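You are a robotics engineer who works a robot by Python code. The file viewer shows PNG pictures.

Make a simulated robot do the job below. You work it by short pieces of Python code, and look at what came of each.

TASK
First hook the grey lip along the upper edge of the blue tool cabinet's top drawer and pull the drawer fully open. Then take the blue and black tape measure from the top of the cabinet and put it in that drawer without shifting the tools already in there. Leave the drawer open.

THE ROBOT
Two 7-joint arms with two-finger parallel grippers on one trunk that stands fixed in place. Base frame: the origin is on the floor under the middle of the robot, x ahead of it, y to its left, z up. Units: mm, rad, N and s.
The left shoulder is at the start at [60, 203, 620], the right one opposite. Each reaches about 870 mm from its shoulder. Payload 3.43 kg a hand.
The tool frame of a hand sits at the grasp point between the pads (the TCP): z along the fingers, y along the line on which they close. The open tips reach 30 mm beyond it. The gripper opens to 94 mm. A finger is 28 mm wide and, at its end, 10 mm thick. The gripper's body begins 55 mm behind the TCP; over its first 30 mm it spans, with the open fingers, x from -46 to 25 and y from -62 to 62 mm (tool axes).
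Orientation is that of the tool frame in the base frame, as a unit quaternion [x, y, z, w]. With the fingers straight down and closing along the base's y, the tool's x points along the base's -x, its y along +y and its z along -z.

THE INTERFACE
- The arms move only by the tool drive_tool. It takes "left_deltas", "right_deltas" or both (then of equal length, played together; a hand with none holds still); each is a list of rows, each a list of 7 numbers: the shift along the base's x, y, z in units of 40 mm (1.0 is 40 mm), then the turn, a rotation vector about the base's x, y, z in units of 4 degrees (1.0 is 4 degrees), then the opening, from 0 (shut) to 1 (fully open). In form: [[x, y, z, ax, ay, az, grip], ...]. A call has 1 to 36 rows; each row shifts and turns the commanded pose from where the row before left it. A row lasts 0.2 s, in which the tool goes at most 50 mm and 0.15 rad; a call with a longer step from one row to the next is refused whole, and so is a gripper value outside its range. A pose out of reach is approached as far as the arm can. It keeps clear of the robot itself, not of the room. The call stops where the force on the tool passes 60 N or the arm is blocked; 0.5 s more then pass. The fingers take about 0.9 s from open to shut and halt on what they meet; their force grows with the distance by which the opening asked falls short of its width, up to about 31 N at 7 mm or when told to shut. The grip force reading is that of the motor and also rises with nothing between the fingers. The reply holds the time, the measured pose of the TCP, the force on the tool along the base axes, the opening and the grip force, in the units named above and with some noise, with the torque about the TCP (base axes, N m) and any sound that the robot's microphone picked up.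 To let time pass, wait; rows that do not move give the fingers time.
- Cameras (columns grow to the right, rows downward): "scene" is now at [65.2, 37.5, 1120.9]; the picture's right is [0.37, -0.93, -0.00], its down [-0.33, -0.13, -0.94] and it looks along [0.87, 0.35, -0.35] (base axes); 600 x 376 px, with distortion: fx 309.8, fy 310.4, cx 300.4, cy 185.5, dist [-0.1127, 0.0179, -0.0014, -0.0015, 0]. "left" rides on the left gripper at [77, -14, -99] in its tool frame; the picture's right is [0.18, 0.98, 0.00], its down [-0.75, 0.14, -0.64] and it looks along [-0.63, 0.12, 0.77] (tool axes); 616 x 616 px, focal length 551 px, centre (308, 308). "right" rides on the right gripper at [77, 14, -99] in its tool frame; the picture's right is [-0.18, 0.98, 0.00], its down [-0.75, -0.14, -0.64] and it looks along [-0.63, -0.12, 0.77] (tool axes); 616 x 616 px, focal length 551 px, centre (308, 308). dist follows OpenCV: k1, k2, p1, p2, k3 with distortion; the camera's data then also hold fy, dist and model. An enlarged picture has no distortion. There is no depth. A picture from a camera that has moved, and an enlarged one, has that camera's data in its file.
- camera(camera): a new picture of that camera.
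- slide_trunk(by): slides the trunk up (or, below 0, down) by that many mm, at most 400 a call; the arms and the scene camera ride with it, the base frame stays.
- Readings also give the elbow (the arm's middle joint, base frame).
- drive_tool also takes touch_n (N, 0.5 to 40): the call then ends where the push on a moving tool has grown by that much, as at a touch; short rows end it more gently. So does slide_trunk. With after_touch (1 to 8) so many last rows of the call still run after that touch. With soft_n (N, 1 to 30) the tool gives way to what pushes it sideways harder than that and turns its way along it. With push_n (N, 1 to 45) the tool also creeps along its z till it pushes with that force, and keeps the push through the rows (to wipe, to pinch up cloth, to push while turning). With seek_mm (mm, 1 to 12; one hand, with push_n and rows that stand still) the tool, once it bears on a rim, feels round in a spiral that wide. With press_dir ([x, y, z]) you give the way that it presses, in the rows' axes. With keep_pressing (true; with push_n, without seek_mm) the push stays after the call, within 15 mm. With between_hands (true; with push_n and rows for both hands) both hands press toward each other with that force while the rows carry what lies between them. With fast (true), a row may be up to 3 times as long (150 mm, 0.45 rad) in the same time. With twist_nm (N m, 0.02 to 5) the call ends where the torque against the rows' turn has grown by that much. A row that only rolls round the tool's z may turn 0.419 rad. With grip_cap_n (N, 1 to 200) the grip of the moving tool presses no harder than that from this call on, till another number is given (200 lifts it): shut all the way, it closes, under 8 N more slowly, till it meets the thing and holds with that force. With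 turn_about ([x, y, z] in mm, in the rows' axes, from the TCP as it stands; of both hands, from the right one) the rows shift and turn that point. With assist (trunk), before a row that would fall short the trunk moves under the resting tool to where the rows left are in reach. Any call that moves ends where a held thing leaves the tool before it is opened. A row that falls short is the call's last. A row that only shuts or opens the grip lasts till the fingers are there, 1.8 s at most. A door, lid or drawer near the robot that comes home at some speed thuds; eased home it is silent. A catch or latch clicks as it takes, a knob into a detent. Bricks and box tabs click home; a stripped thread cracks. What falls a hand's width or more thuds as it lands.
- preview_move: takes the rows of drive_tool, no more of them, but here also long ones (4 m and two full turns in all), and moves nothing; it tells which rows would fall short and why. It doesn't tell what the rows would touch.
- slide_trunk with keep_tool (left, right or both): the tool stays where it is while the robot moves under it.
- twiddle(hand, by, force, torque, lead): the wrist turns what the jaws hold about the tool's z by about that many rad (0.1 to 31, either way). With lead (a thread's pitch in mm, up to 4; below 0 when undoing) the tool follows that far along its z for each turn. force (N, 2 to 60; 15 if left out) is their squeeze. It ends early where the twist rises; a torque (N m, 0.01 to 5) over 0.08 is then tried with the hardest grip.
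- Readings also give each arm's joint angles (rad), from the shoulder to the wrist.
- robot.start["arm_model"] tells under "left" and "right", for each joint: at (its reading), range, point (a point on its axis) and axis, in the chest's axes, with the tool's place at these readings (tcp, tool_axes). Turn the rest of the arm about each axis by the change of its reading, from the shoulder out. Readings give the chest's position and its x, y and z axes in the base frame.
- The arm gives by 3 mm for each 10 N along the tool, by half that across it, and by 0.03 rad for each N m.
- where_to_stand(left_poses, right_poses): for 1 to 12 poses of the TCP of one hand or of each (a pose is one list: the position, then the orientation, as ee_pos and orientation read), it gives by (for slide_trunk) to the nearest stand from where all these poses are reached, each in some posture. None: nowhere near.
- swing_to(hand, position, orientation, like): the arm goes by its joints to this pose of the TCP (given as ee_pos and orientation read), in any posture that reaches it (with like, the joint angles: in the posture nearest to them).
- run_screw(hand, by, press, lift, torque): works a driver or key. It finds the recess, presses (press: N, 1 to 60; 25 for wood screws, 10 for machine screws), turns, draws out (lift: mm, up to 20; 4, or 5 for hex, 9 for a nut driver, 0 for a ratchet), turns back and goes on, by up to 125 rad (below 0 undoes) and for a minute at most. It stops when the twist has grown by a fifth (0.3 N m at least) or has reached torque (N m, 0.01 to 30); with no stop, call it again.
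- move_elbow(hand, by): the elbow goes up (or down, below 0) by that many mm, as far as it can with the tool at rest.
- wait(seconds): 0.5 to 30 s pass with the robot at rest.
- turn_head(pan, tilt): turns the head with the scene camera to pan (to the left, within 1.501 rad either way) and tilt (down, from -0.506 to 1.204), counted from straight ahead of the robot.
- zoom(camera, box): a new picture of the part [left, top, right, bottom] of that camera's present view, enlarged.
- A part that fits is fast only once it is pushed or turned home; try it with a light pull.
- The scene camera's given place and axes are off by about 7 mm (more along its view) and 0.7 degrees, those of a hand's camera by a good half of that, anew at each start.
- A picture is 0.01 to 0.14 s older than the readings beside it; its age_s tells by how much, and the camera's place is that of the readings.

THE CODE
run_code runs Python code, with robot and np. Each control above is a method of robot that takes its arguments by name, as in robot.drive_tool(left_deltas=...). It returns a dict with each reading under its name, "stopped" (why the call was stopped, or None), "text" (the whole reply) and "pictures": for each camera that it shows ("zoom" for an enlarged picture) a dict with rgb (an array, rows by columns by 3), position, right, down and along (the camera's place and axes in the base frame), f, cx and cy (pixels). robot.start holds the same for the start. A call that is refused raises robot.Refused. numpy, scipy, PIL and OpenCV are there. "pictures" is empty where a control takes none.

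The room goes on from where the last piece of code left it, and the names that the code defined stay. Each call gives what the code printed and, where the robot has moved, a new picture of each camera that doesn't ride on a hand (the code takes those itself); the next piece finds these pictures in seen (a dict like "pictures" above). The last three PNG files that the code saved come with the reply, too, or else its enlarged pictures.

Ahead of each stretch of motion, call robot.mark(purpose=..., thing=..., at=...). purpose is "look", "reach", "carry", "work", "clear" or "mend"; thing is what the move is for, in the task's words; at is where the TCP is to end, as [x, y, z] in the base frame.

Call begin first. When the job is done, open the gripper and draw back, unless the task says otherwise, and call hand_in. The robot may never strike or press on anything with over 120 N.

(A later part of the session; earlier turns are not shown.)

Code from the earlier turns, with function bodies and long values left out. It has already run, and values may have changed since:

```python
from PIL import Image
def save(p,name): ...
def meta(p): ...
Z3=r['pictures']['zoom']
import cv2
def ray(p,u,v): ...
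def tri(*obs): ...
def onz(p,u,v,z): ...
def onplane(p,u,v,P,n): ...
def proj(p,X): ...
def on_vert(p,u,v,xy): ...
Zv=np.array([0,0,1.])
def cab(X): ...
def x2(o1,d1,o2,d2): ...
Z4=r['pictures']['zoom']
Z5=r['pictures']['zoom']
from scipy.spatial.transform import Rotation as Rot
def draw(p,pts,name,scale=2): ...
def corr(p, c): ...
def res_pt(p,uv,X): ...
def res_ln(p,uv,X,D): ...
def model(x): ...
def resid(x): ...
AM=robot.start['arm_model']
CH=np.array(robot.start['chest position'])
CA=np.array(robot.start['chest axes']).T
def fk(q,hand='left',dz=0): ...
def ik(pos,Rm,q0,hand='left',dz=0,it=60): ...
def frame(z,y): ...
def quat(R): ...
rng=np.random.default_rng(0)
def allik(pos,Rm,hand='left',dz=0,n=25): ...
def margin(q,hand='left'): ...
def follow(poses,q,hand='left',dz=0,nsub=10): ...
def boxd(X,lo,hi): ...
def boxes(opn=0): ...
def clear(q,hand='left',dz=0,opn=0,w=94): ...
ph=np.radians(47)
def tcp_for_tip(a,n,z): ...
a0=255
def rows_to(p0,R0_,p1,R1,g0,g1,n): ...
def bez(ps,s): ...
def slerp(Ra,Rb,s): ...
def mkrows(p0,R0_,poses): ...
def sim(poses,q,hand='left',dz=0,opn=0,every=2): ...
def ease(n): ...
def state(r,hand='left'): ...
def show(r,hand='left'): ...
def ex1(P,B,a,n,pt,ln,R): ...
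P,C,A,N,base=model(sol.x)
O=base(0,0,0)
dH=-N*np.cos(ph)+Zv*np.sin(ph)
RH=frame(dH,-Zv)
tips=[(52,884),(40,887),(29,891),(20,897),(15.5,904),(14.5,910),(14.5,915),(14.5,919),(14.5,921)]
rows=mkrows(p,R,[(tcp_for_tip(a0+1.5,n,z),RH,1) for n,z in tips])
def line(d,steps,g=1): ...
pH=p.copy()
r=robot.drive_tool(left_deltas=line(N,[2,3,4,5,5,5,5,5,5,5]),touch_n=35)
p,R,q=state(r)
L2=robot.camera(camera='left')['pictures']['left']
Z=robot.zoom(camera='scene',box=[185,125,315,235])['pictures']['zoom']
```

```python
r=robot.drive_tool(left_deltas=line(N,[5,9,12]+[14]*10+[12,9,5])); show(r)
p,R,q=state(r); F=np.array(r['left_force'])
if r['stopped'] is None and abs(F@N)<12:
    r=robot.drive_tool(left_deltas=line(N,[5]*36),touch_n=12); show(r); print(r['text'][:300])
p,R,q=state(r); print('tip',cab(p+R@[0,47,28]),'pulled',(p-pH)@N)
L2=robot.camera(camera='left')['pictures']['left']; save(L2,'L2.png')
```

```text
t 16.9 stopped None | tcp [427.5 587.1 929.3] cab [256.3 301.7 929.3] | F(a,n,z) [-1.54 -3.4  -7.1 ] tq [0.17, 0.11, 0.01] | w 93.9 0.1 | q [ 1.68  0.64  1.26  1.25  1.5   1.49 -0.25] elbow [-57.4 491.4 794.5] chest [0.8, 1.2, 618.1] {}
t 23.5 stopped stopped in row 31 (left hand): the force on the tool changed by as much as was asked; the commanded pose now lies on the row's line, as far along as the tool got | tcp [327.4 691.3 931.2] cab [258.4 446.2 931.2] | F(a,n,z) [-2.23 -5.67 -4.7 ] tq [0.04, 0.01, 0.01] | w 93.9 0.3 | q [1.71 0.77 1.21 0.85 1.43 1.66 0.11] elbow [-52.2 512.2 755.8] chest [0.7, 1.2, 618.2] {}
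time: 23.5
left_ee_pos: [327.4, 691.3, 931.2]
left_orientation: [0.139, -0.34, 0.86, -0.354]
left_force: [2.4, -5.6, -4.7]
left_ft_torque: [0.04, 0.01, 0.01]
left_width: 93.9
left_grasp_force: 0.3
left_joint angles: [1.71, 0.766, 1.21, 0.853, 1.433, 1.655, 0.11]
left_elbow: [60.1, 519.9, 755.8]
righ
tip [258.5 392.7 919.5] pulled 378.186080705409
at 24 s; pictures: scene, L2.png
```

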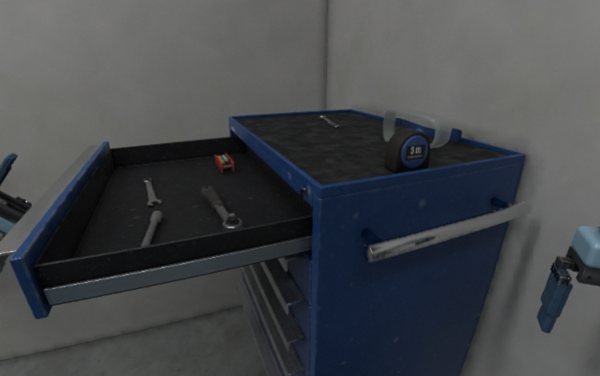

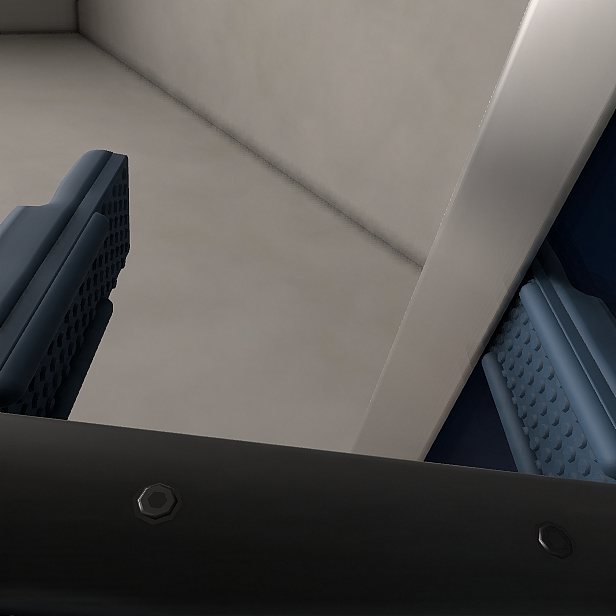

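```python
Zb=robot.zoom(camera='scene',box=[0,230,110,330])['pictures']['zoom']
r=robot.drive_tool(left_deltas=line(N,[2.5]*8),touch_n=16); show(r)
p,R,q=state(r); print('tip',cab(p+R@[0,47,28]),'pulled',(p-pH)@N)
Zc=robot.zoom(camera='scene',box=[0,230,110,330])['pictures']['zoom']
Image.fromarray(np.vstack([Zb['rgb'],Zc['rgb']])).save('cmp.png')
D0=robot.zoom(camera='scene',box=[20,125,320,310])['pictures']['zoom']; 
def big(p,name,s=2,gain=2.0): Image.fromarray(np.clip(cv2.resize(p['rgb'],None,fx=s,fy=s,interpolation=cv2.INTER_CUBIC)*gain,0,255).astype(np.uint8)).save(name)
big(D0,'D0.png')
```

```text
t 24.9 stopped stopped in row 4 (left hand): the force on the tool changed by as much as was asked; the commanded pose now lies on the row's line, as far along as the tool got | tcp [327.4 691.3 931.1] cab [258.4 446.2 931.1] | F(a,n,z) [-1.94 -7.22 -6.6 ] tq [0.04, 0.01, 0.03] | w 93.9 0.1 | q [1.71 0.77 1.21 0.85 1.43 1.66 0.11] elbow [-52.2 512.2 755.8] chest [0.7, 1.2, 618.2] {}
tip [258.4 392.7 919.6] pulled 378.186080705409
at 25 s; pictures: scene, cmp.png, D0.png
```

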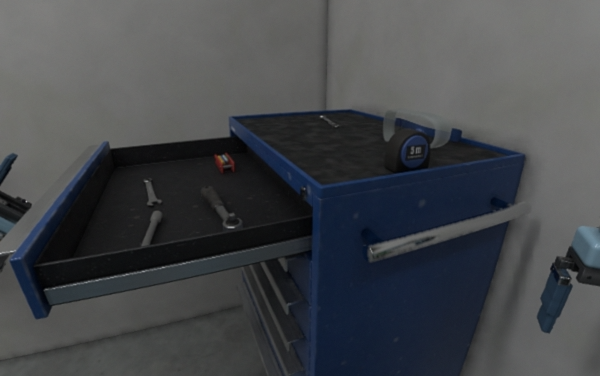

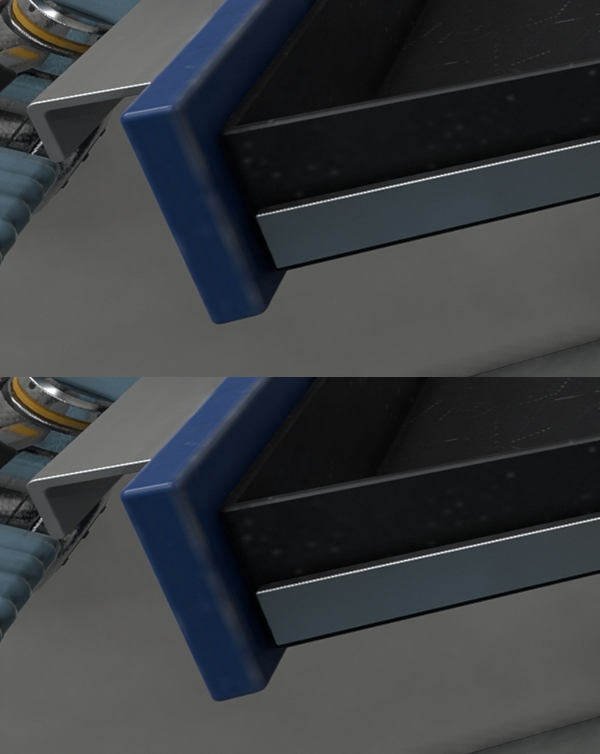

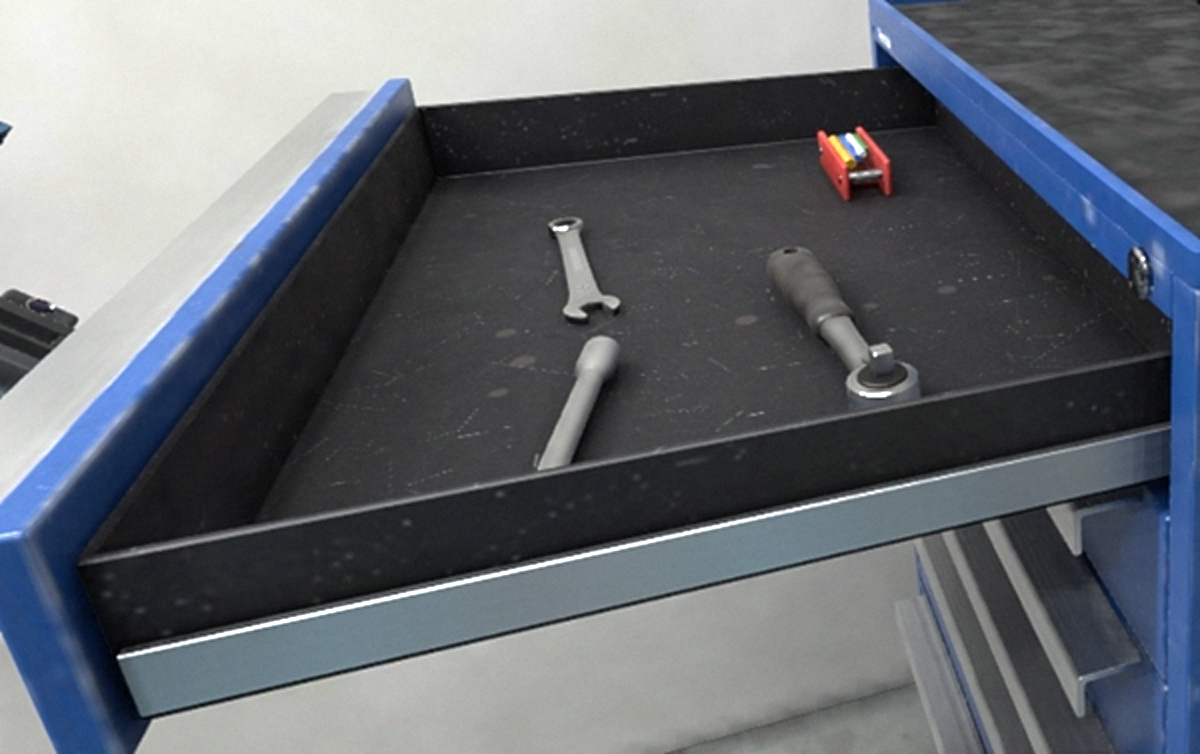

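```python
rO=r
S=lambda p:corr(p,C['s'])
Dc=S(D0); OP=377
print('near wall top front',cab(onplane(Dc,82/2,563/2,base(0,OP-18,0),N)),'far wall top front',cab(onplane(Dc,420/2,106/2,base(0,OP-18,0),N)),'far floor',cab(onplane(Dc,438/2,178/2,base(0,OP-18,0),N)))
print('front panel',cab(onplane(S(Zb),122,117,base(0,OP,0),N)),cab(onplane(S(Zb),216,323,base(0,OP,0),N)),cab(onplane(S(Zb),175,112,base(-24,OP,0),A)))
for zf in (845,852):
    print(zf)
    for nm,uv,h in [('far-front',(438,178),0),('far-back',(936,126),0),('front floor',(255,522),0),('back floor',(1125,345),0),('ring',(565,224),4),('jaw',(592,310),4),('ext head',(600,350),8),('ext',(553,466),6),('ratchet end',(790,258),12),('ratchet head',(882,378),18),('hex near',(868,197),0),('hex far',(842,160),0)]:
        print('  ',nm,cab(onz(Dc,uv[0]/2,uv[1]/2,zf+h)))
Z4c=S(Z4)
for z in (955,960,965):
    b=[onz(Z4c,*uv,z) for uv in [(139,305),(213,345),(421,310)]]
    print(z,[cab(x) for x in b],'top',cab(on_vert(Z4c,300,63,(b[0]+b[2])[:2]/2)))
print('rim', cab(onplane(S(Z5),363,99,base(0,-455,0),N)),cab(onplane(S(Z5),363,112,base(0,-450,0),N)))
Z3c=S(Z3)
print('goggles',[cab(onz(Z3c,*uv,960)) for uv in [(165,184),(350,203),(430,181)]])
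print('wall rim',cab(onplane(Z3c,560,189,base(0,-452,0),N)),cab(onplane(Z3c,560,209,base(0,-450,0),N)))
```

```text
near wall top front [ -5. 359. 906.] far wall top front [619.  359.1 905.3] far floor [622.4 359.  844.4]
front panel [-15.7 377.  925.4] [-15.7 377.  835.9] [-24.  359.5 928. ]
845
   far-front [620.1 358.6 845. ]
   far-back [621.7 -53.2 845. ]
   front floor [110.6 357.3 845. ]
   back floor [124.  -42.5 845. ]
   ring [448.1 255.7 849. ]
   jaw [279.8 232.9 849. ]
   ext head [211.9 226.2 853. ]
   ext [ 99.2 242.9 851. ]
   ratchet end [298.6 116.9 857. ]
   ratchet head [102.9  95.1 863. ]
   hex near [436.8  43.8 845. ]
   hex far [544.   46.6 845. ]
852
   far-front [594.5 353.8 852. ]
   far-back [596.1 -47.6 852. ]
   front floor [ 97.9 352.5 852. ]
   back floor [111.  -37.2 852. ]
   ring [426.6 253.4 856. ]
   jaw [262.7 231.3 856. ]
   ext head [196.2 224.7 860. ]
   ext [ 86.5 240.9 858. ]
   ratchet end [280.4 118.3 864. ]
   ratchet head [ 89.5  97.1 870. ]
   hex near [415.9  46.9 852. ]
   hex far [520.4  49.8 852. ]
955 [array([  29.4, -165.5,  955. ]), array([  -7.2, -162.5,  955. ]), array([  -5.5, -236.6,  955. ])] top [  13.8 -199.  1024.9]
960 [array([  16.8, -155.6,  960. ]), array([ -18.7, -152.7,  960. ]), array([ -17. , -224.6,  960. ])] top [   1.7 -188.1 1027.8]
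965 [array([   4.3, -145.8,  965. ]), array([ -30.1, -143. ,  965. ]), array([ -28.5, -212.6,  965. ])] top [ -10.3 -177.3 1030.7]
rim [ 628.6 -455.   970.3] [ 619.2 -450.   961.2]
goggles [array([ 173.9, -280.2,  960. ]), array([  91.2, -350.4,  960. ]), array([ 114.8, -440.6,  960. ])]
wall rim [  36.6 -451.9  971. ] [  32.5 -450.   960.3]
at 25 s; pictures: none, as the robot has not moved
```

```python
def boxes(opn=OP):
    return {'cab':([-49,-457,100],[640,0,971]),'lips':([0,0,330],[592,34,835]),'handle':([-135,-420,860],[-49,-30,925]),
     'near':([-22,0,836],[-5,OP,906]),'far':([615,0,836],[635,OP,906]),'floor':([-22,0,836],[635,OP,878]),'front':([-25,OP-18,836],[640,OP,930]),'lip':([0,OP,904],[610,OP+34,929]),'goggles':([80,-450,960],[200,-270,1040])}
def RG_(beta,yaw=0):
    b=np.radians(beta); h=Rot.from_rotvec([0,0,np.radians(yaw)]).apply(-N); z=h*np.cos(b)-Zv*np.sin(b); x=h*np.sin(b)+Zv*np.cos(b); return np.array([x,np.cross(z,x),z]).T
p,R,q=state(rO)
pU=base(258,490,905); qU,_=ik(pU,RH,q)
pU2=pU+[0,0,75]
for beta in (40,45,50):
    RG=RG_(beta); G=base(0,-188,1000); preG=G-RG[:,2]*110
    for ctrl in ([base(230,500,1150),base(50,250,1130)],[base(130,520,1120),base(20,200,1100)]):
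        path=[(bez([pU2]+ctrl+[preG],s),slerp(RH,RG,s),1) for s in ease(28)]+[(G-RG[:,2]*d,RG,1) for d in (70,35,0)]
        qq=qU; mc={};me=0;mm=9
        for pp,RR,g in path:
            qq,e=ik(pp,RR,qq,dz=75); me=max(me,e);mm=min(mm,margin(qq))
            for k,v in clear(qq,dz=75).items(): mc[k]=min(mc.get(k,(999,)),v)
        print(beta,qq,round(me,3),round(mm,2),cab(fk(qq,dz=75)[2][3]),mc)
    RPl=RG_(beta,78); Pl=base(375,155,885)
    path=[(bez([G,G+[0,0,90],Pl+[0,0,230],Pl+[0,0,60]],s),slerp(RG,RPl,s),.45) for s in ease(20)]+[(Pl,RPl,.45)]
    mc={};me=0;mm=9
    for pp,RR,g in path:
        qq,e=ik(pp,RR,qq,dz=75); me=max(me,e);mm=min(mm,margin(qq))
        for k,v in clear(qq,dz=75,w=42).items(): mc[k]=min(mc.get(k,(999,)),v)
    print('   place',qq,round(me,3),round(e,3),round(mm,2),cab(fk(qq,dz=75)[2][3]),mc)
```

```text
40 [ 2.15 -1.05  1.01  1.06  1.77  1.76  2.13] 0.001 0.03 [-245.8   53.9  947.3] {'upper': (70, 'front'), 'fore': (47, 'cab'), 'wrist': (51, 'cab'), 'body': (29, 'cab'), 'cam': (125, 'cab'), 'tip': (0, 'cab')}
40 [ 2.07 -0.9   1.26  1.06  1.48  1.59  2.12] 0.064 0.06 [-251.1   89.   976.1] {'upper': (74, 'front'), 'fore': (60, 'cab'), 'wrist': (51, 'cab'), 'body': (29, 'cab'), 'cam': (125, 'cab'), 'tip': (0, 'cab')}
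   place [ 2.21 -0.45  1.4   1.59  0.69  0.45  2.56] 0.309 0.273 0.05 [-180.6  219.  1019.6] {'upper': (115, 'handle'), 'fore': (47, 'near'), 'wrist': (17, 'floor'), 'body': (0, 'floor'), 'cam': (97, 'floor'), 'tip': (0, 'floor')}
45 [ 2.14 -0.93  1.23  0.93  1.49  1.68  2.19] 0.001 0.03 [-234.8   79.9  967.6] {'upper': (71, 'front'), 'fore': (59, 'cab'), 'wrist': (58, 'cab'), 'body': (35, 'cab'), 'cam': (120, 'goggles'), 'tip': (0, 'cab')}
45 [ 2.14 -0.92  1.25  0.93  1.47  1.67  2.19] 0.064 0.03 [-234.9   82.3  969.4] {'upper': (74, 'front'), 'fore': (59, 'cab'), 'wrist': (58, 'cab'), 'body': (35, 'cab'), 'cam': (120, 'goggles'), 'tip': (0, 'cab')}
   place [ 2.22 -0.41  1.44  1.58  0.62  0.48  2.57] 0.353 0.313 0.03 [-175.9  232.3 1020.7] {'upper': (101, 'handle'), 'fore': (47, 'near'), 'wrist': (12, 'floor'), 'body': (0, 'floor'), 'cam': (90, 'floor'), 'tip': (0, 'floor')}
50 [ 2.19 -0.79  1.58  0.78  1.12  1.61  2.31] 0.066 0.03 [-210.6  107.4  982.1] {'upper': (71, 'front'), 'fore': (65, 'cab'), 'wrist': (65, 'cab'), 'body': (41, 'cab'), 'cam': (113, 'goggles'), 'tip': (0, 'cab')}
50 [ 2.19 -0.79  1.58  0.78  1.12  1.61  2.31] 0.066 0.03 [-210.6  107.2  982. ] {'upper': (74, 'front'), 'fore': (65, 'cab'), 'wrist': (65, 'cab'), 'body': (41, 'cab'), 'cam': (113, 'goggles'), 'tip': (0, 'cab')}
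   place [ 2.22 -0.47  1.37  1.56  0.66  0.6   2.56] 0.388 0.354 0.04 [-180.2  214.6 1018.5] {'upper': (109, 'handle'), 'fore': (52, 'near'), 'wrist': (18, 'floor'), 'body': (0, 'floor'), 'cam': (92, 'floor'), 'tip': (0, 'floor')}
at 25 s; pictures: none, as the robot has not moved
```

```python
import time
_m=AM['left']; _P=np.array(_m['point']); _A=np.array(_m['axis']); _A=_A/np.linalg.norm(_A,axis=1)[:,None]; _at=np.array(_m['at']); _rg=np.array(_m['range'])
_K=np.array([[[0,-a[2],a[1]],[a[2],0,-a[0]],[-a[1],a[0],0]] for a in _A]); _K2=_K@_K; _T=np.array(_m['tcp']); _TA=np.array(_m['tool_axes']).T; I3=np.eye(3)
def fkf(q,dz):
    d=q-_at; Ri=I3+np.sin(d)[:,None,None]*_K+(1-np.cos(d))[:,None,None]*_K2
    R=CA; t=CH+[0,0,dz]; pts=np.empty((7,3));axs=np.empty((7,3))
    for i in range(7):
        pts[i]=R@_P[i]+t; axs[i]=R@_A[i]; R=R@Ri[i]; t=pts[i]-R@_P[i]
    return R@_T+t,R@_TA,pts,axs
def ikf(pos,Rm,q,dz,it=12):
    q=q.copy()
    for _ in range(it):
        p,R,pts,axs=fkf(q,dz); E=Rm@R.T
        e=np.r_[(pos-p)/300,0.5*(E[2,1]-E[1,2]),0.5*(E[0,2]-E[2,0]),0.5*(E[1,0]-E[0,1])]
        ne=np.linalg.norm(e)
        if ne<1.5e-3: break
        J=np.vstack([np.cross(axs,p-pts).T/300,axs.T]); dq=J.T@np.linalg.solve(J@J.T+1e-3*np.eye(6),e)
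        q=np.clip(q+dq*min(1,0.3/np.abs(dq).max()),_rg[:,0],_rg[:,1])
    return q,ne
BX=boxes(); LO=np.array([v[0] for v in BX.values()],float); HI=np.array([v[1] for v in BX.values()],float); CM=np.array([A,N,Zv])
_s=np.linspace(0,1,7)[:,None]
HB=np.array([[x,y,z] for x in(-46,25) for y in(-62,62) for z in(-55,-85)]+[[x,y,30] for x in(-14,14) for y in(-57,57)]+[[77,-14,-105]],float)
RAD=np.r_[[55]*7,[52]*7,48,48,[0]*12,28]
def clf(q,dz,hand=True):
    p,R,pts,_=fkf(q,dz)
    X=np.vstack([pts[1]+(pts[3]-pts[1])*_s,pts[3]+(pts[5]-pts[3])*_s,p-R[:,2]*160,p-R[:,2]*115,p+HB@R.T]); c=(X-O)@CM.T
    d=np.linalg.norm(np.maximum(np.maximum(LO[None]-c[:,None],c[:,None]-HI[None]),0),axis=2).min(1)-RAD
    return d[:16].min(),d[16:].min()
def run(path,q,dz=75):
    out=[]
    for pp,RR,g in path:
        q2,e=ikf(pp,RR,q,dz); out.append((e,np.minimum(q2-_rg[:,0],_rg[:,1]-q2).min(),*clf(q2,dz),np.abs(q2-q).max())); q=q2
    return q,np.array(out)
def RG2(beta,yaw,flip): 
    R=RG_(beta,yaw); return R@np.diag([-1,-1,1]) if flip else R
def mk2(x,flip,beta=48,n=28):
    RG=RG2(beta,0,flip); G=base(0,-188,1006); preG=G-RG[:,2]*110
    c1=base(*x[0:3]);c2=base(*x[3:6]); Rm=Rot.from_rotvec(x[6:9]).as_matrix()@slerp(RH,RG,0.5)
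    return [(bez([pU2,c1,c2,preG],s),slerp(slerp(RH,Rm,s),slerp(Rm,RG,s),s),1) for s in ease(n)],G,RG
def score(x,flip):
    path,G,RG=mk2(x,flip); q,o=run(path,qU)
    q2,o2=run([(G-RG[:,2]*d,RG,1) for d in (70,35,0)],q)
    RPl=RG2(48,78,flip); Pl=base(375,155,891)
    q3,o3=run([(bez([G,G+[0,0,90],Pl+[0,0,230],Pl+[0,0,60]],s),slerp(RG,RPl,s),.45) for s in ease(14)]+[(Pl,RPl,.45)],q2)
    a=np.vstack([o,o2,o3]); L=sum(np.linalg.norm(b[0]-a_[0]) for a_,b in zip(path,path[1:]))
    sc=min(a[:,1].min(),0.3)*200+min(o[:,2].min(),60)+min(o[3:,3].min(),45)-a[:,0].max()*1000-max(0,o[:,4].max()-0.2)*200-L*0.05-np.linalg.norm(x[6:9])*10
    return sc,(round(a[:,0].max(),3),round(a[:,1].min(),2),o[:,2].min().round(),o[3:,3].min().round(),o[:,4].max().round(2),round(L),q2,q3)
best={}
for flip in (0,1):
    t0=time.time(); xb=np.array([230,500,1150,50,250,1130,0,0,0.]); sb,ib=score(xb,flip); k=0
    while time.time()-t0<25:
        sg=rng.choice([0.3,1,2]); x=xb+rng.normal(size=9)*np.r_[[50]*6,[.25]*3]*sg; s_,i_=score(x,flip); k+=1
        if s_>sb: xb,sb,ib=x,s_,i_
    best[flip]=xb; print(flip,k,round(sb,1),xb,ib)
```

```text
0 213 -1066.3 [ 230.  500. 1150.   50.  250. 1130.    0.    0.    0.] (np.float64(1.135), np.float64(0.0), np.float64(70.0), np.float64(75.0), np.float64(0.19), 728, array([ 2.21, -0.92,  1.24,  0.8 ,  1.49,  1.74,  2.26]), array([ 2.25, -0.58,  1.58,  1.13,  0.66,  0.97,  2.74]))
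1 205 -291.8 [ -77.39  160.65 1149.58   58.1   567.57 1106.47   -0.63    1.78    0.52] (np.float64(0.277), np.float64(0.0), np.float64(44.0), np.float64(14.0), np.float64(0.29), 734, array([-0.72,  0.51, -0.6 ,  0.8 ,  0.35,  1.37, -0.59]), array([-0.23,  0.67, -1.4 ,  0.85,  0.68,  1.06, -0.29]))
at 25 s; pictures: none, as the robot has not moved
```

```python
from scipy.optimize import minimize
pO,RO,qO=state(rO)
beta=48; RG=RG2(beta,0,1); G=base(0,-188,1006); preG=G-RG[:,2]*100
RPl=RG2(beta,78,1); Pl=base(375,155,891)
def unhook(end,pitch):
    Re=frame(-N*np.cos(np.radians(pitch))+Zv*np.sin(np.radians(pitch)),-Zv)
    a_=cab(pO)[0]
    pts=[(base(a_,444.5,926),RH,1),(base(a_,450,915),RH,1),(base(a_,466,906),RH,1),(base(a_,484,906),RH,1)]
    return pts+[(bez([pts[-1][0],base(a_-10,512,915),end],s),slerp(RH,Re,s),1) for s in np.linspace(0,1,6)[1:]]
def ev(x,full=False):
    pa=unhook(base(*x[7:10]*100),x[10]*100); qa,oa=run(pa,qO,0)
    qv=x[:7]; sw=[qa+(qv-qa)*s for s in np.linspace(0,1,16)]
    cs=np.array([clf(q,75) for q in sw]); tp=np.array([fkf(q,75)[0] for q in sw]); pv,Rv,_,_=fkf(qv,75)
    d=tp[-1]-tp[0]; dev=np.linalg.norm(np.cross(tp-tp[0],d/np.linalg.norm(d)),axis=1).max()
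    pb=[(pv+(preG-pv)*s,slerp(Rv,RG,s),1) for s in np.linspace(0,1,6)[1:]]+[(G,RG,1)]
    qg,ob=run(pb,qv)
    L=np.linalg.norm(np.diff(tp,axis=0),axis=1).sum()+np.linalg.norm(preG-pv)+np.linalg.norm(pa[-1][0]-pa[3][0])
    ang=np.linalg.norm(Rot.from_matrix(RG@Rv.T).as_rotvec())
    arm=min(cs[:,0].min(),ob[:,2].min(),oa[:,2].min()); hand=min(cs[:,1].min(),ob[:-1,3].min())
    mg=min(np.minimum(qv-_rg[:,0],_rg[:,1]-qv).min(),ob[:,1].min(),oa[:,1].min()); err=max(oa[:,0].max(),ob[:,0].max())
    sc=min(arm,55)*2+min(hand,50)*2+min(mg,0.3)*200-err*3000-L*0.06-ang*8-max(0,dev-140)-abs(qg[0]+0.6)*10-np.abs(qv-qa).sum()*2
    if full: return dict(sc=sc,arm=arm,hand=hand,mg=mg,err=err,L=L,dev=dev,qa=qa,qv=qv,qg=qg,pv=cab(pv),ang=ang,cs=cs.round().T,tp=np.array([cab(t) for t in tp]).round().T)
    return sc
def cma(f,x,sig,tmax):
    t0=time.time(); n=len(x); Cv=np.diag(np.array(sig)**2); bx,bs=x,f(x)
    while time.time()-t0<tmax:
        X=rng.multivariate_normal(x,Cv,30); s=np.array([f(v) for v in X]); o=np.argsort(-s)[:8]
        if s[o[0]]>bs: bx,bs=X[o[0]],s[o[0]]
        D=X[o]-x; Cv=0.75*Cv+0.25*D.T@D/8; x=X[o].mean(0)
    return bx
xb=cma(ev,np.array([0.2,0.0,0.2,1.0,0.3,1.4,-0.4,2.0,5.0,9.8,0.35]),[.3,.15,.3,.2,.3,.2,.3,.4,.2,.4,.1],45)
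print(xb)
for k,v in ev(xb,True).items(): print(k,v)
```

```text
[ 0.26 -0.13  0.09  0.69  0.52  1.71 -0.36  0.93  3.84 11.37  0.18]
sc 169.81820054453448
arm 51.75314907195066
hand 77.37189709272525
mg 0.23129641651007327
err 0.0012737539896441944
L 937.5071655628406
dev 79.40585281851139
qa [2.02 0.29 1.28 0.58 1.44 1.75 0.65]
qv [ 0.26 -0.13  0.09  0.69  0.52  1.71 -0.36]
qg [-0.16  0.5   0.58  0.8  -0.39  1.37 -0.3 ]
pv [   5.2  178.1 1198.4]
ang 0.5703356584278254
cs [[ 78.  68.  59.  54.  53.  56.  62.  70.  79.  89.  99. 108. 116. 124. 131. 137.]
 [201. 193. 189. 187. 188. 193. 201. 210. 216. 212. 211. 214. 221. 230. 233. 230.]]
tp [[  93.  105.  112.  115.  114.  109.  102.   92.   81.   69.   57.   45.   33.   22.   13.    5.]
 [ 384.  350.  318.  287.  258.  232.  210.  191.  176.  165.  158.  155.  156.  160.  168.  178.]
 [1212. 1203. 1196. 1190. 1186. 1182. 1180. 1179. 1179. 1180. 1182. 1185. 1188. 1192. 1195. 1198.]]
at 25 s; pictures: none, as the robot has not moved
```

```python
def ev2(x,full=False):
    pa=unhook(base(*x[0:3]*100),x[3]*100); qa,oa=run(pa,qO,0)
    Rv=RG2(beta+x[7]*100,0,1); pv=base(*x[4:7]*100)
    qv,e0=ikf(pv,Rv,np.array([x[8],0.3,x[9],0.8,-x[9]*0.6,1.4,-0.3]),75,it=30)
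    sw=[qa+(qv-qa)*s for s in np.linspace(0,1,16)]
    cs=np.array([clf(q,75) for q in sw]); tp=np.array([fkf(q,75)[0] for q in sw])
    d=tp[-1]-tp[0]; dev=np.linalg.norm(np.cross(tp-tp[0],d/np.linalg.norm(d)),axis=1).max()
    pb=[(pv+(preG-pv)*s,slerp(Rv,RG,s),1) for s in np.linspace(0,1,3)[1:]]+[(G,RG,1)]
    qg,ob=run(pb,qv)
    L=np.linalg.norm(np.diff(tp,axis=0),axis=1).sum()+np.linalg.norm(preG-pv)+np.linalg.norm(pa[-1][0]-pa[3][0])
    arm=min(cs[:,0].min(),ob[:,2].min(),oa[:,2].min()); hand=min(cs[:,1].min(),ob[:-1,3].min(),oa[5:,3].min()+10)
    mg=min(np.minimum(qv-_rg[:,0],_rg[:,1]-qv).min(),ob[:,1].min(),oa[:,1].min()); err=max(oa[:,0].max(),ob[:,0].max(),e0)
    sc=min(arm,50)*2+min(hand,50)*2+min(mg,0.22)*200-err*3000-L*0.06-np.linalg.norm(preG-pv)*0.15-abs(x[7])*50-max(0,dev-140)-np.abs(qv-qa).sum()*2
    if full: return dict(sc=sc,arm=arm,hand=hand,mg=mg,err=err,L=L,dev=dev,qa=qa,qv=qv,qg=qg,pv=cab(pv),oa=oa.T,cs=cs.round().T,tp=np.array([cab(t) for t in tp]).round().T)
    return sc
xc=cma(ev2,np.array([0.9,3.8,11.3,0.18,0,-1.2,10.8,0,-0.1,0.5]),[.4,.4,.3,.1,.1,.3,.2,.03,.3,.3],45)
print(xc)
for k,v in ev2(xc,True).items(): print(k,v)
```

```text
[ 0.65  3.62 11.63  0.14 -0.23 -0.28 10.45 -0.01  0.28  0.32]
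sc 94.15284754926516
arm 49.94185540836632
hand 20.158053502812095
mg 0.21789069304708075
err 0.0013017622412006234
L 942.6256796332475
dev 95.1998282540409
qa [2.03 0.24 1.3  0.5  1.43 1.76 0.75]
qv [ 0.16  0.02  0.56  1.2  -0.    1.38 -0.49]
qg [-0.12  0.52  0.67  0.8  -0.45  1.38 -0.27]
pv [ -23.2  -27.6 1045.5]
oa [[  0.     0.     0.     0.     0.     0.     0.     0.     0.  ]
 [  0.35   0.33   0.31   0.29   0.24   0.23   0.23   0.22   0.22]
 [ 79.98  90.29 108.67 114.65 107.08  95.7   87.88  64.82  53.35]
 [  0.     5.94  14.94  18.46  19.33  10.16  36.81  74.37 153.48]
 [  0.01   0.02   0.06   0.11   0.13   0.1    0.16   0.19   0.29]]
cs [[ 80.  69.  62.  54.  50.  50.  53.  58.  64.  73.  82.  90.  98. 105. 111. 117.]
 [228. 216. 204. 194. 190. 192. 170. 139. 111.  87.  67.  52.  44.  41.  41.  43.]]
tp [[  65.   87.  104.  114.  119.  119.  114.  106.   94.   80.   64.   47.   29.   12.   -6.  -23.]
 [ 362.  328.  293.  256.  219.  183.  149.  117.   88.   63.   40.   21.    5.   -8.  -19.  -28.]
 [1237. 1223. 1208. 1192. 1176. 1161. 1145. 1130. 1115. 1102. 1089. 1077. 1067. 1058. 1051. 1046.]]
at 25 s; pictures: none, as the robot has not moved
```

```python
a_=cab(pO)[0]
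Re=frame(-N*np.cos(np.radians(14))+Zv*np.sin(np.radians(14)),-Zv); pE=base(65,372,1158)
path2=[(base(a_,445,926),RO,1),(base(a_,446,916),RO,1),(base(a_,453,907),RO,1),(base(a_-1,468,903),RO,1),(base(a_-5,486,907),RO,1)]
ss=np.cumsum(np.r_[0.8,np.ones(13),0.7,0.35]); ss/=ss[-1]
path2+=[(bez([path2[4][0],base(a_-20,535,930),base(150,490,1110),pE],s),slerp(RO,Re,s),1) for s in ss]
qa,oa=run(path2,qO,0); print(oa.T.round(2)); print(qa)
rows2=mkrows(pO,RO,path2); print(np.linalg.norm(np.array(rows2)[:,:3],axis=1)*40); print(robot.preview_move(left_deltas=rows2)['text'])
pV=base(-5,-60,1075)
qv,e0=ikf(pV,RG,np.array([0.1,0.1,0.55,1.1,0,1.38,-0.45]),75,it=30); print(qv,e0)
sw=[qa+(qv-qa)*s for s in np.linspace(0,1,16)]; print(np.array([clf(q,75) for q in sw]).T.round())
print(run([(pV+(G-pV)*s,RG,1) for s in (.3,.6,1)],qv))
```

```text
[[  0.     0.     0.     0.     0.     0.     0.     0.     0.     0.     0.01   0.01   0.02   0.02   0.02   0.02   0.01   0.01   0.     0.     0.  ]
 [  0.35   0.34   0.32   0.3    0.28   0.27   0.25   0.23   0.22   0.21   0.19   0.21   0.22   0.23   0.23   0.24   0.24   0.19   0.19   0.24   0.24]
 [ 80.39  86.38  97.14 111.93 115.99 114.31 110.81 105.8   99.27  90.57  82.63  77.19  71.06  65.48  60.61  56.06  47.43  36.01  32.51  49.53  53.88]
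 [  0.     4.82  13.75  17.89  18.92  23.15  28.06  32.81  35.38  37.4   43.67  54.34  68.55  85.37  97.42 105.5  116.94 129.93 142.25 148.3  151.12]
 [  0.01   0.02   0.02   0.06   0.08   0.07   0.09   0.09   0.09   0.13   0.05   0.06   0.05   0.05   0.05   0.05   0.05   0.06   0.05   0.23   0.09]]
[1.99 0.28 1.33 0.45 1.36 1.77 0.78]
[ 5.23 10.05 11.4  15.56 18.87  9.23 12.99 15.48 18.22 20.84 23.2  25.22 26.88 28.19 29.16 29.82 30.23 30.46 30.6  21.52 10.81]
left hand would fall short: row 11, 14 (row 11: the arm is stretched; short by 12.0 mm and 0.017 rad; another posture of the arm reaches the last pose; with assist the robot looks for a place from which the rows are in reach)
[-0.02  0.25  0.59  0.84 -0.22  1.56 -0.38] 0.0008719641266395893
[[ 75.  62.  50.  39.  29.  23.  20.  20.  23.  29.  38.  50.  61.  69.  77.  87.]
 [225. 211. 199. 188. 180. 179. 185. 155. 125.  98.  76.  62.  58.  59.  64.  72.]]
(array([-0.17,  0.5 ,  0.56,  0.8 , -0.37,  1.37, -0.3 ]), array([[ 0.  ,  0.52, 78.92, 51.6 ,  0.08],
       [ 0.  ,  0.58, 70.9 , 30.9 ,  0.07],
       [ 0.  ,  0.64, 58.62,  3.25,  0.12]]))
at 25 s; pictures: scene
```

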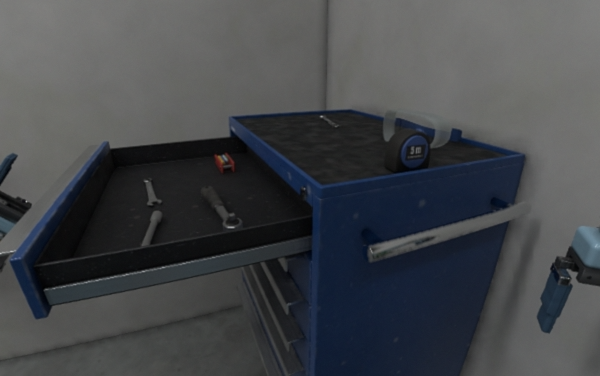

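```python
def unhook2(x,n=15):
    Re=frame(Rot.from_rotvec([0,0,x[10]]).apply(-N)*np.cos(x[3])+Zv*np.sin(x[3]),-Zv); pE=base(*x[0:3]*100)
    pa=[(base(a_,445,926),RO,1),(base(a_,446,916),RO,1),(base(a_-2,453,907),RO,1),(base(a_-8,468,903),RO,1),(base(a_-20,485,907),RO,1)]
    ss=np.cumsum(np.r_[0.9,np.ones(n-3),0.7,0.35]); ss/=ss[-1]
    return pa+[(bez([pa[4][0],base(*x[11:14]*100),base(*x[14:17]*100),pE],s),slerp(RO,Re,s),1) for s in ss]
def run4(path,q,dz):
    out=[]
    for pp,RR,g in path:
        q2,e=ikf(pp,RR,q,dz); out.append((e,np.minimum(q2-_rg[:,0],_rg[:,1]-q2).min(),*clf(q2,dz),q2[3])); q=q2
    return q,np.array(out)
def ev3(x,full=False,n=7):
    pa=unhook2(x,n); qa,oa=run4(pa,qO,0)
    Rv=RG2(beta+x[7]*100,0,1); pv=base(*x[4:7]*100)
    qv,e0=ikf(pv,Rv,np.array([x[8],0.1,x[9],1.1,-x[9]*0.3,1.4,-0.4]),75,it=30)
    sw=[qa+(qv-qa)*s for s in np.linspace(0,1,14)]
    cs=np.array([clf(q,75) for q in sw]); tp=np.array([fkf(q,75)[0] for q in sw])
    d=tp[-1]-tp[0]; dev=np.linalg.norm(np.cross(tp-tp[0],d/np.linalg.norm(d)),axis=1).max()
    L=np.linalg.norm(np.diff(tp,axis=0),axis=1).sum()+np.linalg.norm(preG-pv)+np.linalg.norm(np.diff([p[0] for p in pa],axis=0),axis=1).sum()
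    arm=min(cs[:,0].min(),oa[:,2].min()); hand=min(cs[:,1].min()-25,oa[5:,3].min())
    mg=min(np.minimum(qv-_rg[:,0],_rg[:,1]-qv).min(),oa[:,1].min()); err=max(oa[:,0].max(),e0)
    sc=min(arm,55)*2+min(hand,30)*3+min(mg,0.2)*200-err*3000-L*0.06-np.linalg.norm(preG-pv)*0.1-abs(x[7])*50-max(0,dev-140)-np.abs(qv-qa).sum()*2-max(0,0.62-oa[:,4].min())*300
    if full: return dict(sc=sc,arm=arm,hand=hand,mg=mg,err=err,L=L,dev=dev,qa=qa,qv=qv,pv=cab(pv),oa=oa.T,cs=cs.round().T,tp=np.array([cab(t) for t in tp]).round().T)
    return sc
xd=cma(ev3,np.array([0.55,3.6,11.5,0.22,-.2,-.2,10.7,0,0.2,0.4,0,2.0,5.15,9.3,1.0,4.6,10.9]),[.25,.3,.2,.1,.15,.2,.15,.03,.2,.2,.1,.15,.1,.15,.25,.25,.25],70)
print(xd)
for k,v in ev3(xd,True,15).items(): print(k,v)
path2=unhook2(xd); rows2=mkrows(pO,RO,path2); print(np.linalg.norm(np.array(rows2)[:,:3],axis=1)*40); print(robot.preview_move(left_deltas=rows2)['text'])
```

```text
[ 1.27  4.02 10.77  0.26 -0.36 -0.87 10.81 -0.    2.34  1.02  0.04  2.22  5.61  9.7   1.22  3.54 11.4 ]
sc 151.08115606796642
arm 54.51146660660447
hand 23.85369296015289
mg 0.19837454664231435
err 0.0011137140334832518
L 921.9821485161759
dev 65.4468335936806
qa [2.04 0.34 1.24 0.7  1.36 1.8  0.48]
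qv [ 1.99 -0.66  1.28  0.82  1.15  1.81 -0.84]
pv [ -35.9  -87.3 1081. ]
oa [[  0.     0.     0.     0.     0.     0.     0.     0.     0.     0.     0.     0.     0.     0.     0.     0.     0.     0.     0.     0.  ]
 [  0.35   0.34   0.32   0.29   0.27   0.26   0.26   0.26   0.27   0.27   0.28   0.29   0.3    0.28   0.25   0.22   0.2    0.2    0.21   0.21]
 [ 80.39  86.38  97.16 111.85 120.51 117.1  111.73 105.56  99.53  94.37  90.5   85.5   75.52  66.3   60.17  56.2   54.51  55.59  58.03  59.83]
 [  0.     4.82  13.83  17.92  18.25  23.85  29.78  29.8   32.76  43.21  58.76  64.65  64.8   70.05  77.26  83.39  86.1   84.67  81.01  78.69]
 [  0.86   0.88   0.88   0.87   0.87   0.77   0.69   0.65   0.65   0.66   0.69   0.71   0.73   0.75   0.75   0.75   0.74   0.73   0.71   0.7 ]]
cs [[ 76.  75.  75.  78.  87.  99. 113. 127. 136. 144. 152. 160. 164. 147.]
 [151. 159. 172. 183. 197. 214. 206. 180. 157. 137. 123. 110.  95.  78.]]
tp [[ 127.  118.  109.   98.   87.   75.   62.   48.   35.   21.    7.   -8.  -22.  -36.]
 [ 402.  361.  319.  278.  237.  196.  156.  117.   79.   42.    7.  -26.  -58.  -87.]
 [1152. 1165. 1174. 1181. 1184. 1184. 1181. 1175. 1166. 1154. 1139. 1122. 1103. 1081.]]
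[ 5.23 10.05 11.58 16.64 21.19 18.04 19.4  21.1  23.55 25.66 26.9  27.02 25.89 23.45 19.68 14.62  8.58  4.88  7.13  5.33]
every row is in reach
at 25 s; pictures: scene
```

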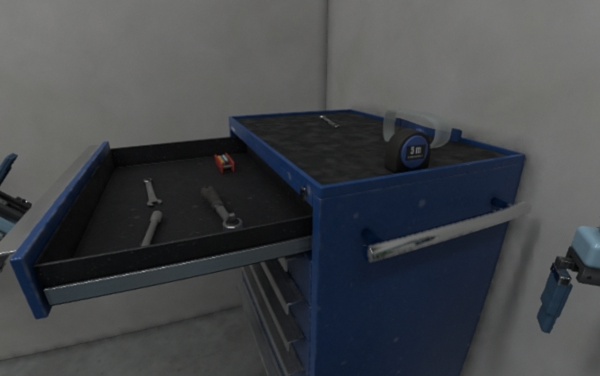

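```python
def ev4(x):
    d=ev3(x,True); return d['sc']-max(0,d['qv'][0]-0.5)*400-np.abs((x[11:14]-[2.0,5.2,9.35])).sum()*5
xd=cma(ev4,np.array([0.55,3.6,11.5,0.22,-.2,-.2,10.7,0,0.2,0.4,0,2.0,5.2,9.35,0.9,4.6,10.9]),[.25,.3,.2,.1,.15,.2,.15,.03,.15,.15,.1,.1,.1,.1,.2,.2,.2],80)
print(xd)
dd=ev3(xd,True,15)
for k,v in dd.items(): print(k,v)
path2=unhook2(xd); rows2=mkrows(pO,RO,path2); print(np.linalg.norm(np.array(rows2)[:,:3],axis=1)*40); print(robot.preview_move(left_deltas=rows2)['text'])
print(np.array([cab(p[0]) for p in path2]).round().T)
```

```text
[ 1.33  3.85 10.71 -0.   -0.01  0.53 10.54 -0.    0.46  0.56  0.22  2.13  5.47  9.33  1.39  4.74 10.47]
sc 137.78614631263537
arm 54.25680420510177
hand 25.41757079732213
mg 0.19951475025234866
err 0.0010037701757687997
L 907.6392130674487
dev 78.4331643699171
qa [2.05 0.24 1.13 0.62 1.22 1.8  0.51]
qv [ 0.5  -0.12  0.6   1.19  0.21  1.53 -0.72]
pv [  -0.8   52.7 1053.7]
oa [[  0.     0.     0.     0.     0.     0.     0.     0.     0.     0.     0.     0.     0.     0.     0.     0.     0.     0.     0.     0.  ]
 [  0.35   0.34   0.32   0.29   0.27   0.26   0.25   0.23   0.23   0.22   0.21   0.21   0.21   0.2    0.2    0.2    0.2    0.2    0.2    0.2 ]
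 [ 80.39  86.38  97.16 111.85 120.51 119.61 117.6  114.78 111.47 107.95 104.49 101.28  98.42  94.43  86.83  80.18  71.21  62.25  56.82  54.26]
 [  0.     4.82  13.83  17.92  18.25  25.42  32.17  37.04  39.22  38.49  35.98  35.35  38.29  45.03  54.32  64.34  72.85  79.25  82.01  83.42]
 [  0.86   0.88   0.88   0.87   0.87   0.81   0.75   0.71   0.68   0.66   0.65   0.65   0.65   0.65   0.65   0.64   0.64   0.63   0.62   0.62]]
cs [[ 84.  72.  61.  55.  55.  59.  66.  75.  86.  98. 110. 122. 133. 142.]
 [157. 145. 135. 130. 132. 140. 143. 137. 119. 101.  86.  77.  70.  67.]]
tp [[ 133.  146.  152.  154.  150.  142.  130.  114.   97.   78.   58.   38.   18.   -1.]
 [ 385.  347.  308.  270.  233.  199.  168.  141.  117.   97.   81.   68.   59.   53.]
 [1146. 1134. 1122. 1112. 1102. 1093. 1084. 1077. 1071. 1066. 1062. 1058. 1055. 1054.]]
[ 5.23 10.05 11.58 16.64 21.19 13.1  13.86 14.29 15.45 16.87 18.28 19.49 20.43 21.05 21.34 21.32 21.04 20.57 14.08  6.95]
every row is in reach
[[ 258.  258.  256.  250.  238.  233.  226.  217.  208.  199.  189.  179.  170.  161.  153.  145.  140.  135.  133.  133.]
 [ 445.  446.  453.  468.  485.  495.  503.  507.  508.  505.  500.  492.  482.  470.  456.  440.  423.  405.  392.  385.]
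 [ 926.  916.  907.  903.  907.  913.  922.  933.  945.  959.  974.  988. 1003. 1018. 1032. 1044. 1055. 1064. 1069. 1071.]]
at 25 s; pictures: scene
```

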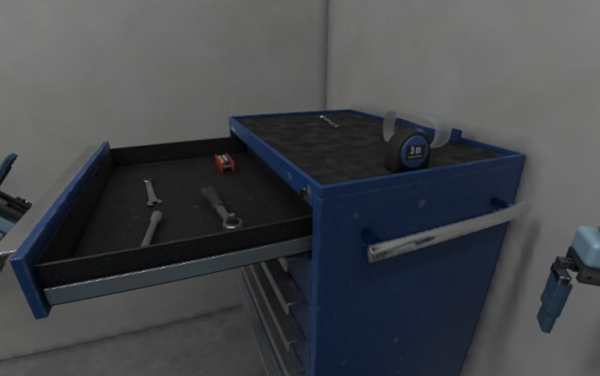

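```python
robot.mark(purpose='clear',thing="grey lip of the top drawer",at=[float(v) for v in path2[-1][0]])
r=robot.drive_tool(left_deltas=rows2); show(r)
if r['stopped'] is None:
    robot.mark(purpose='reach',thing="tape measure",at=[float(v) for v in G])
    r=robot.slide_trunk(by=75); show(r); print(r['trunk travel left (down, up)'])
rA=r; p,R,qa=state(r); DZ=r['chest position'][2]-CH[2]
for pv in (base(0,50,1060),base(0,20,1065),base(0,-10,1068)):
    qv,e0=ikf(pv,RG,dd['qv'],DZ,it=30)
    sw=[qa+(qv-qa)*s for s in np.linspace(0,1,14)]; print(qv,np.array([clf(q,DZ) for q in sw]).min(0))
    qg,og=run([(bez([pv,base(0,-100,1080),G],s),RG,1) for s in np.linspace(0,1,10)[1:]],qv,DZ); print('  ',qg,og[:,1].min(),og[:,2].min(),og[:,4].max())
```

```text
t 29.5 stopped None | tcp [ 280.3  561.7 1071.4] cab [ 133.8  387.1 1071.4] | F(a,n,z) [ 0.43 -0.7   0.6 ] tq [0.03, -0.01, -0.03] | w 93.9 0.1 | q [1.99 0.26 1.1  0.57 1.2  1.8  0.54] elbow [-132.7  446.   888.8] chest [0.3, 1.0, 618.2] {}
t 31.0 stopped None | tcp [ 282.3  560.5 1146.2] cab [ 134.4  384.9 1146.2] | F(a,n,z) [-0.14 -0.71 -0.7 ] tq [0.0, 0.05, 0.06] | w 93.9 0.0 | q [2.   0.26 1.13 0.58 1.19 1.8  0.54] elbow [-135.2  444.7  964.2] chest [1.0, 0.9, 692.7] {}
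[-249.0, 1.0]
[ 0.49 -0.09  0.63  1.14  0.17  1.55 -0.69] [50.05 70.1 ]
   [-0.08  0.54  0.79  0.8  -0.53  1.4  -0.25] 0.47849872072416133 43.5483340239234 0.14434232656001952
[ 0.45  0.01  0.74  1.07  0.04  1.54 -0.58] [44.04 60.29]
   [-0.08  0.54  0.79  0.8  -0.53  1.4  -0.25] 0.4702592345455636 43.48813535913527 0.12976344539685347
[ 0.38  0.11  0.85  0.99 -0.11  1.54 -0.46] [35.54 51.95]
   [-0.07  0.54  0.81  0.8  -0.55  1.4  -0.24] 0.4510158289872508 42.15257119460975 0.10159812392077579
at 31 s; pictures: scene
```

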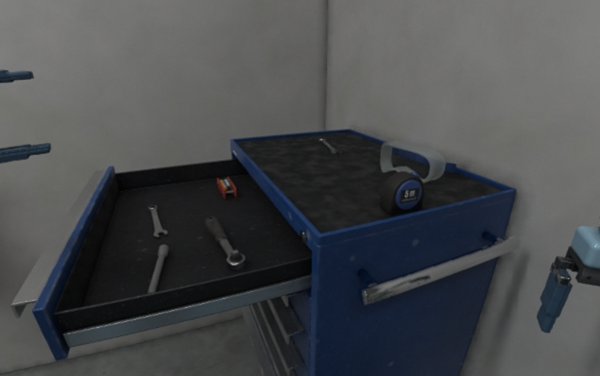

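```python
Z11=robot.zoom(camera='scene',box=[365,135,455,225])['pictures']['zoom']; big(Z11,'Z11.png',2,1.8)
D1=robot.zoom(camera='scene',box=[40,150,320,330])['pictures']['zoom']; big(D1,'D1.png',2,2)
D1a=robot.zoom(camera='scene',box=[135,170,265,300])['pictures']['zoom']
Z12=robot.zoom(camera='scene',box=[375,165,435,220])['pictures']['zoom']; big(Z12,'Z12.png',2,2.2)
print(meta(Z12))
for qs in ([0.5,-0.12,0.6],[0.4,-0.1,0.3],[0.3,-0.1,0.2],[0.5,-0.15,0.2]):
  for pv in (base(0,50,1065),base(-20,40,1075)):
    qv,e0=ikf(pv,RG,np.r_[qs,1.19,0.21,1.53,-0.72],DZ,it=30)
    sw=[qa+(qv-qa)*s for s in np.linspace(0,1,14)]
    qg,og=run([(bez([pv,base(0,-100,1080),G],s),RG,1) for s in np.linspace(0,1,10)[1:]],qv,DZ); print(qv,np.array([clf(q,DZ) for q in sw]).min(0),'  ',qg,og[:,1].min().round(2),og[:,2].min().round())
```

```text
{'position': array([  65.1,   38.9, 1194.2]), 'right': array([ 0.37, -0.93,  0.  ]), 'down': array([-0.33, -0.13, -0.94]), 'along': array([ 0.87,  0.35, -0.35]), 'f': 2073.2, 'cx': -413.9, 'cy': 139.4, 'age_s': 0.043}
[ 0.49 -0.08  0.64  1.11  0.16  1.57 -0.68] [49.5  74.25]    [-0.08  0.54  0.79  0.8  -0.53  1.4  -0.25] 0.46 44.0
[ 0.46 -0.07  0.7   1.1   0.12  1.57 -0.6 ] [49.73 77.09]    [-0.07  0.55  0.82  0.8  -0.55  1.41 -0.24] 0.46 42.0
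[ 0.28 -0.07  0.47  1.11  0.13  1.56 -0.66] [46.7  74.11]    [-0.15  0.51  0.61  0.8  -0.41  1.38 -0.29] 0.46 55.0
[ 0.26 -0.06  0.52  1.1   0.09  1.57 -0.58] [46.84 75.83]    [-0.14  0.51  0.64  0.8  -0.43  1.38 -0.28] 0.46 53.0
[ 0.18 -0.06  0.37  1.11  0.12  1.56 -0.65] [45.43 74.04]    [-0.2   0.5   0.51  0.8  -0.34  1.37 -0.32] 0.46 61.0
[ 0.15 -0.06  0.43  1.1   0.08  1.57 -0.57] [45.55 75.37]    [-0.18  0.5   0.53  0.8  -0.36  1.37 -0.31] 0.46 60.0
[ 0.32 -0.07  0.5   1.11  0.13  1.57 -0.66] [47.1  74.24]    [-0.14  0.52  0.64  0.8  -0.43  1.38 -0.28] 0.46 53.0
[ 0.3  -0.07  0.56  1.1   0.1   1.57 -0.59] [47.46 76.09]    [-0.12  0.52  0.68  0.8  -0.46  1.39 -0.27] 0.46 51.0
at 31 s; pictures: Z11.png, D1.png, Z12.png
```

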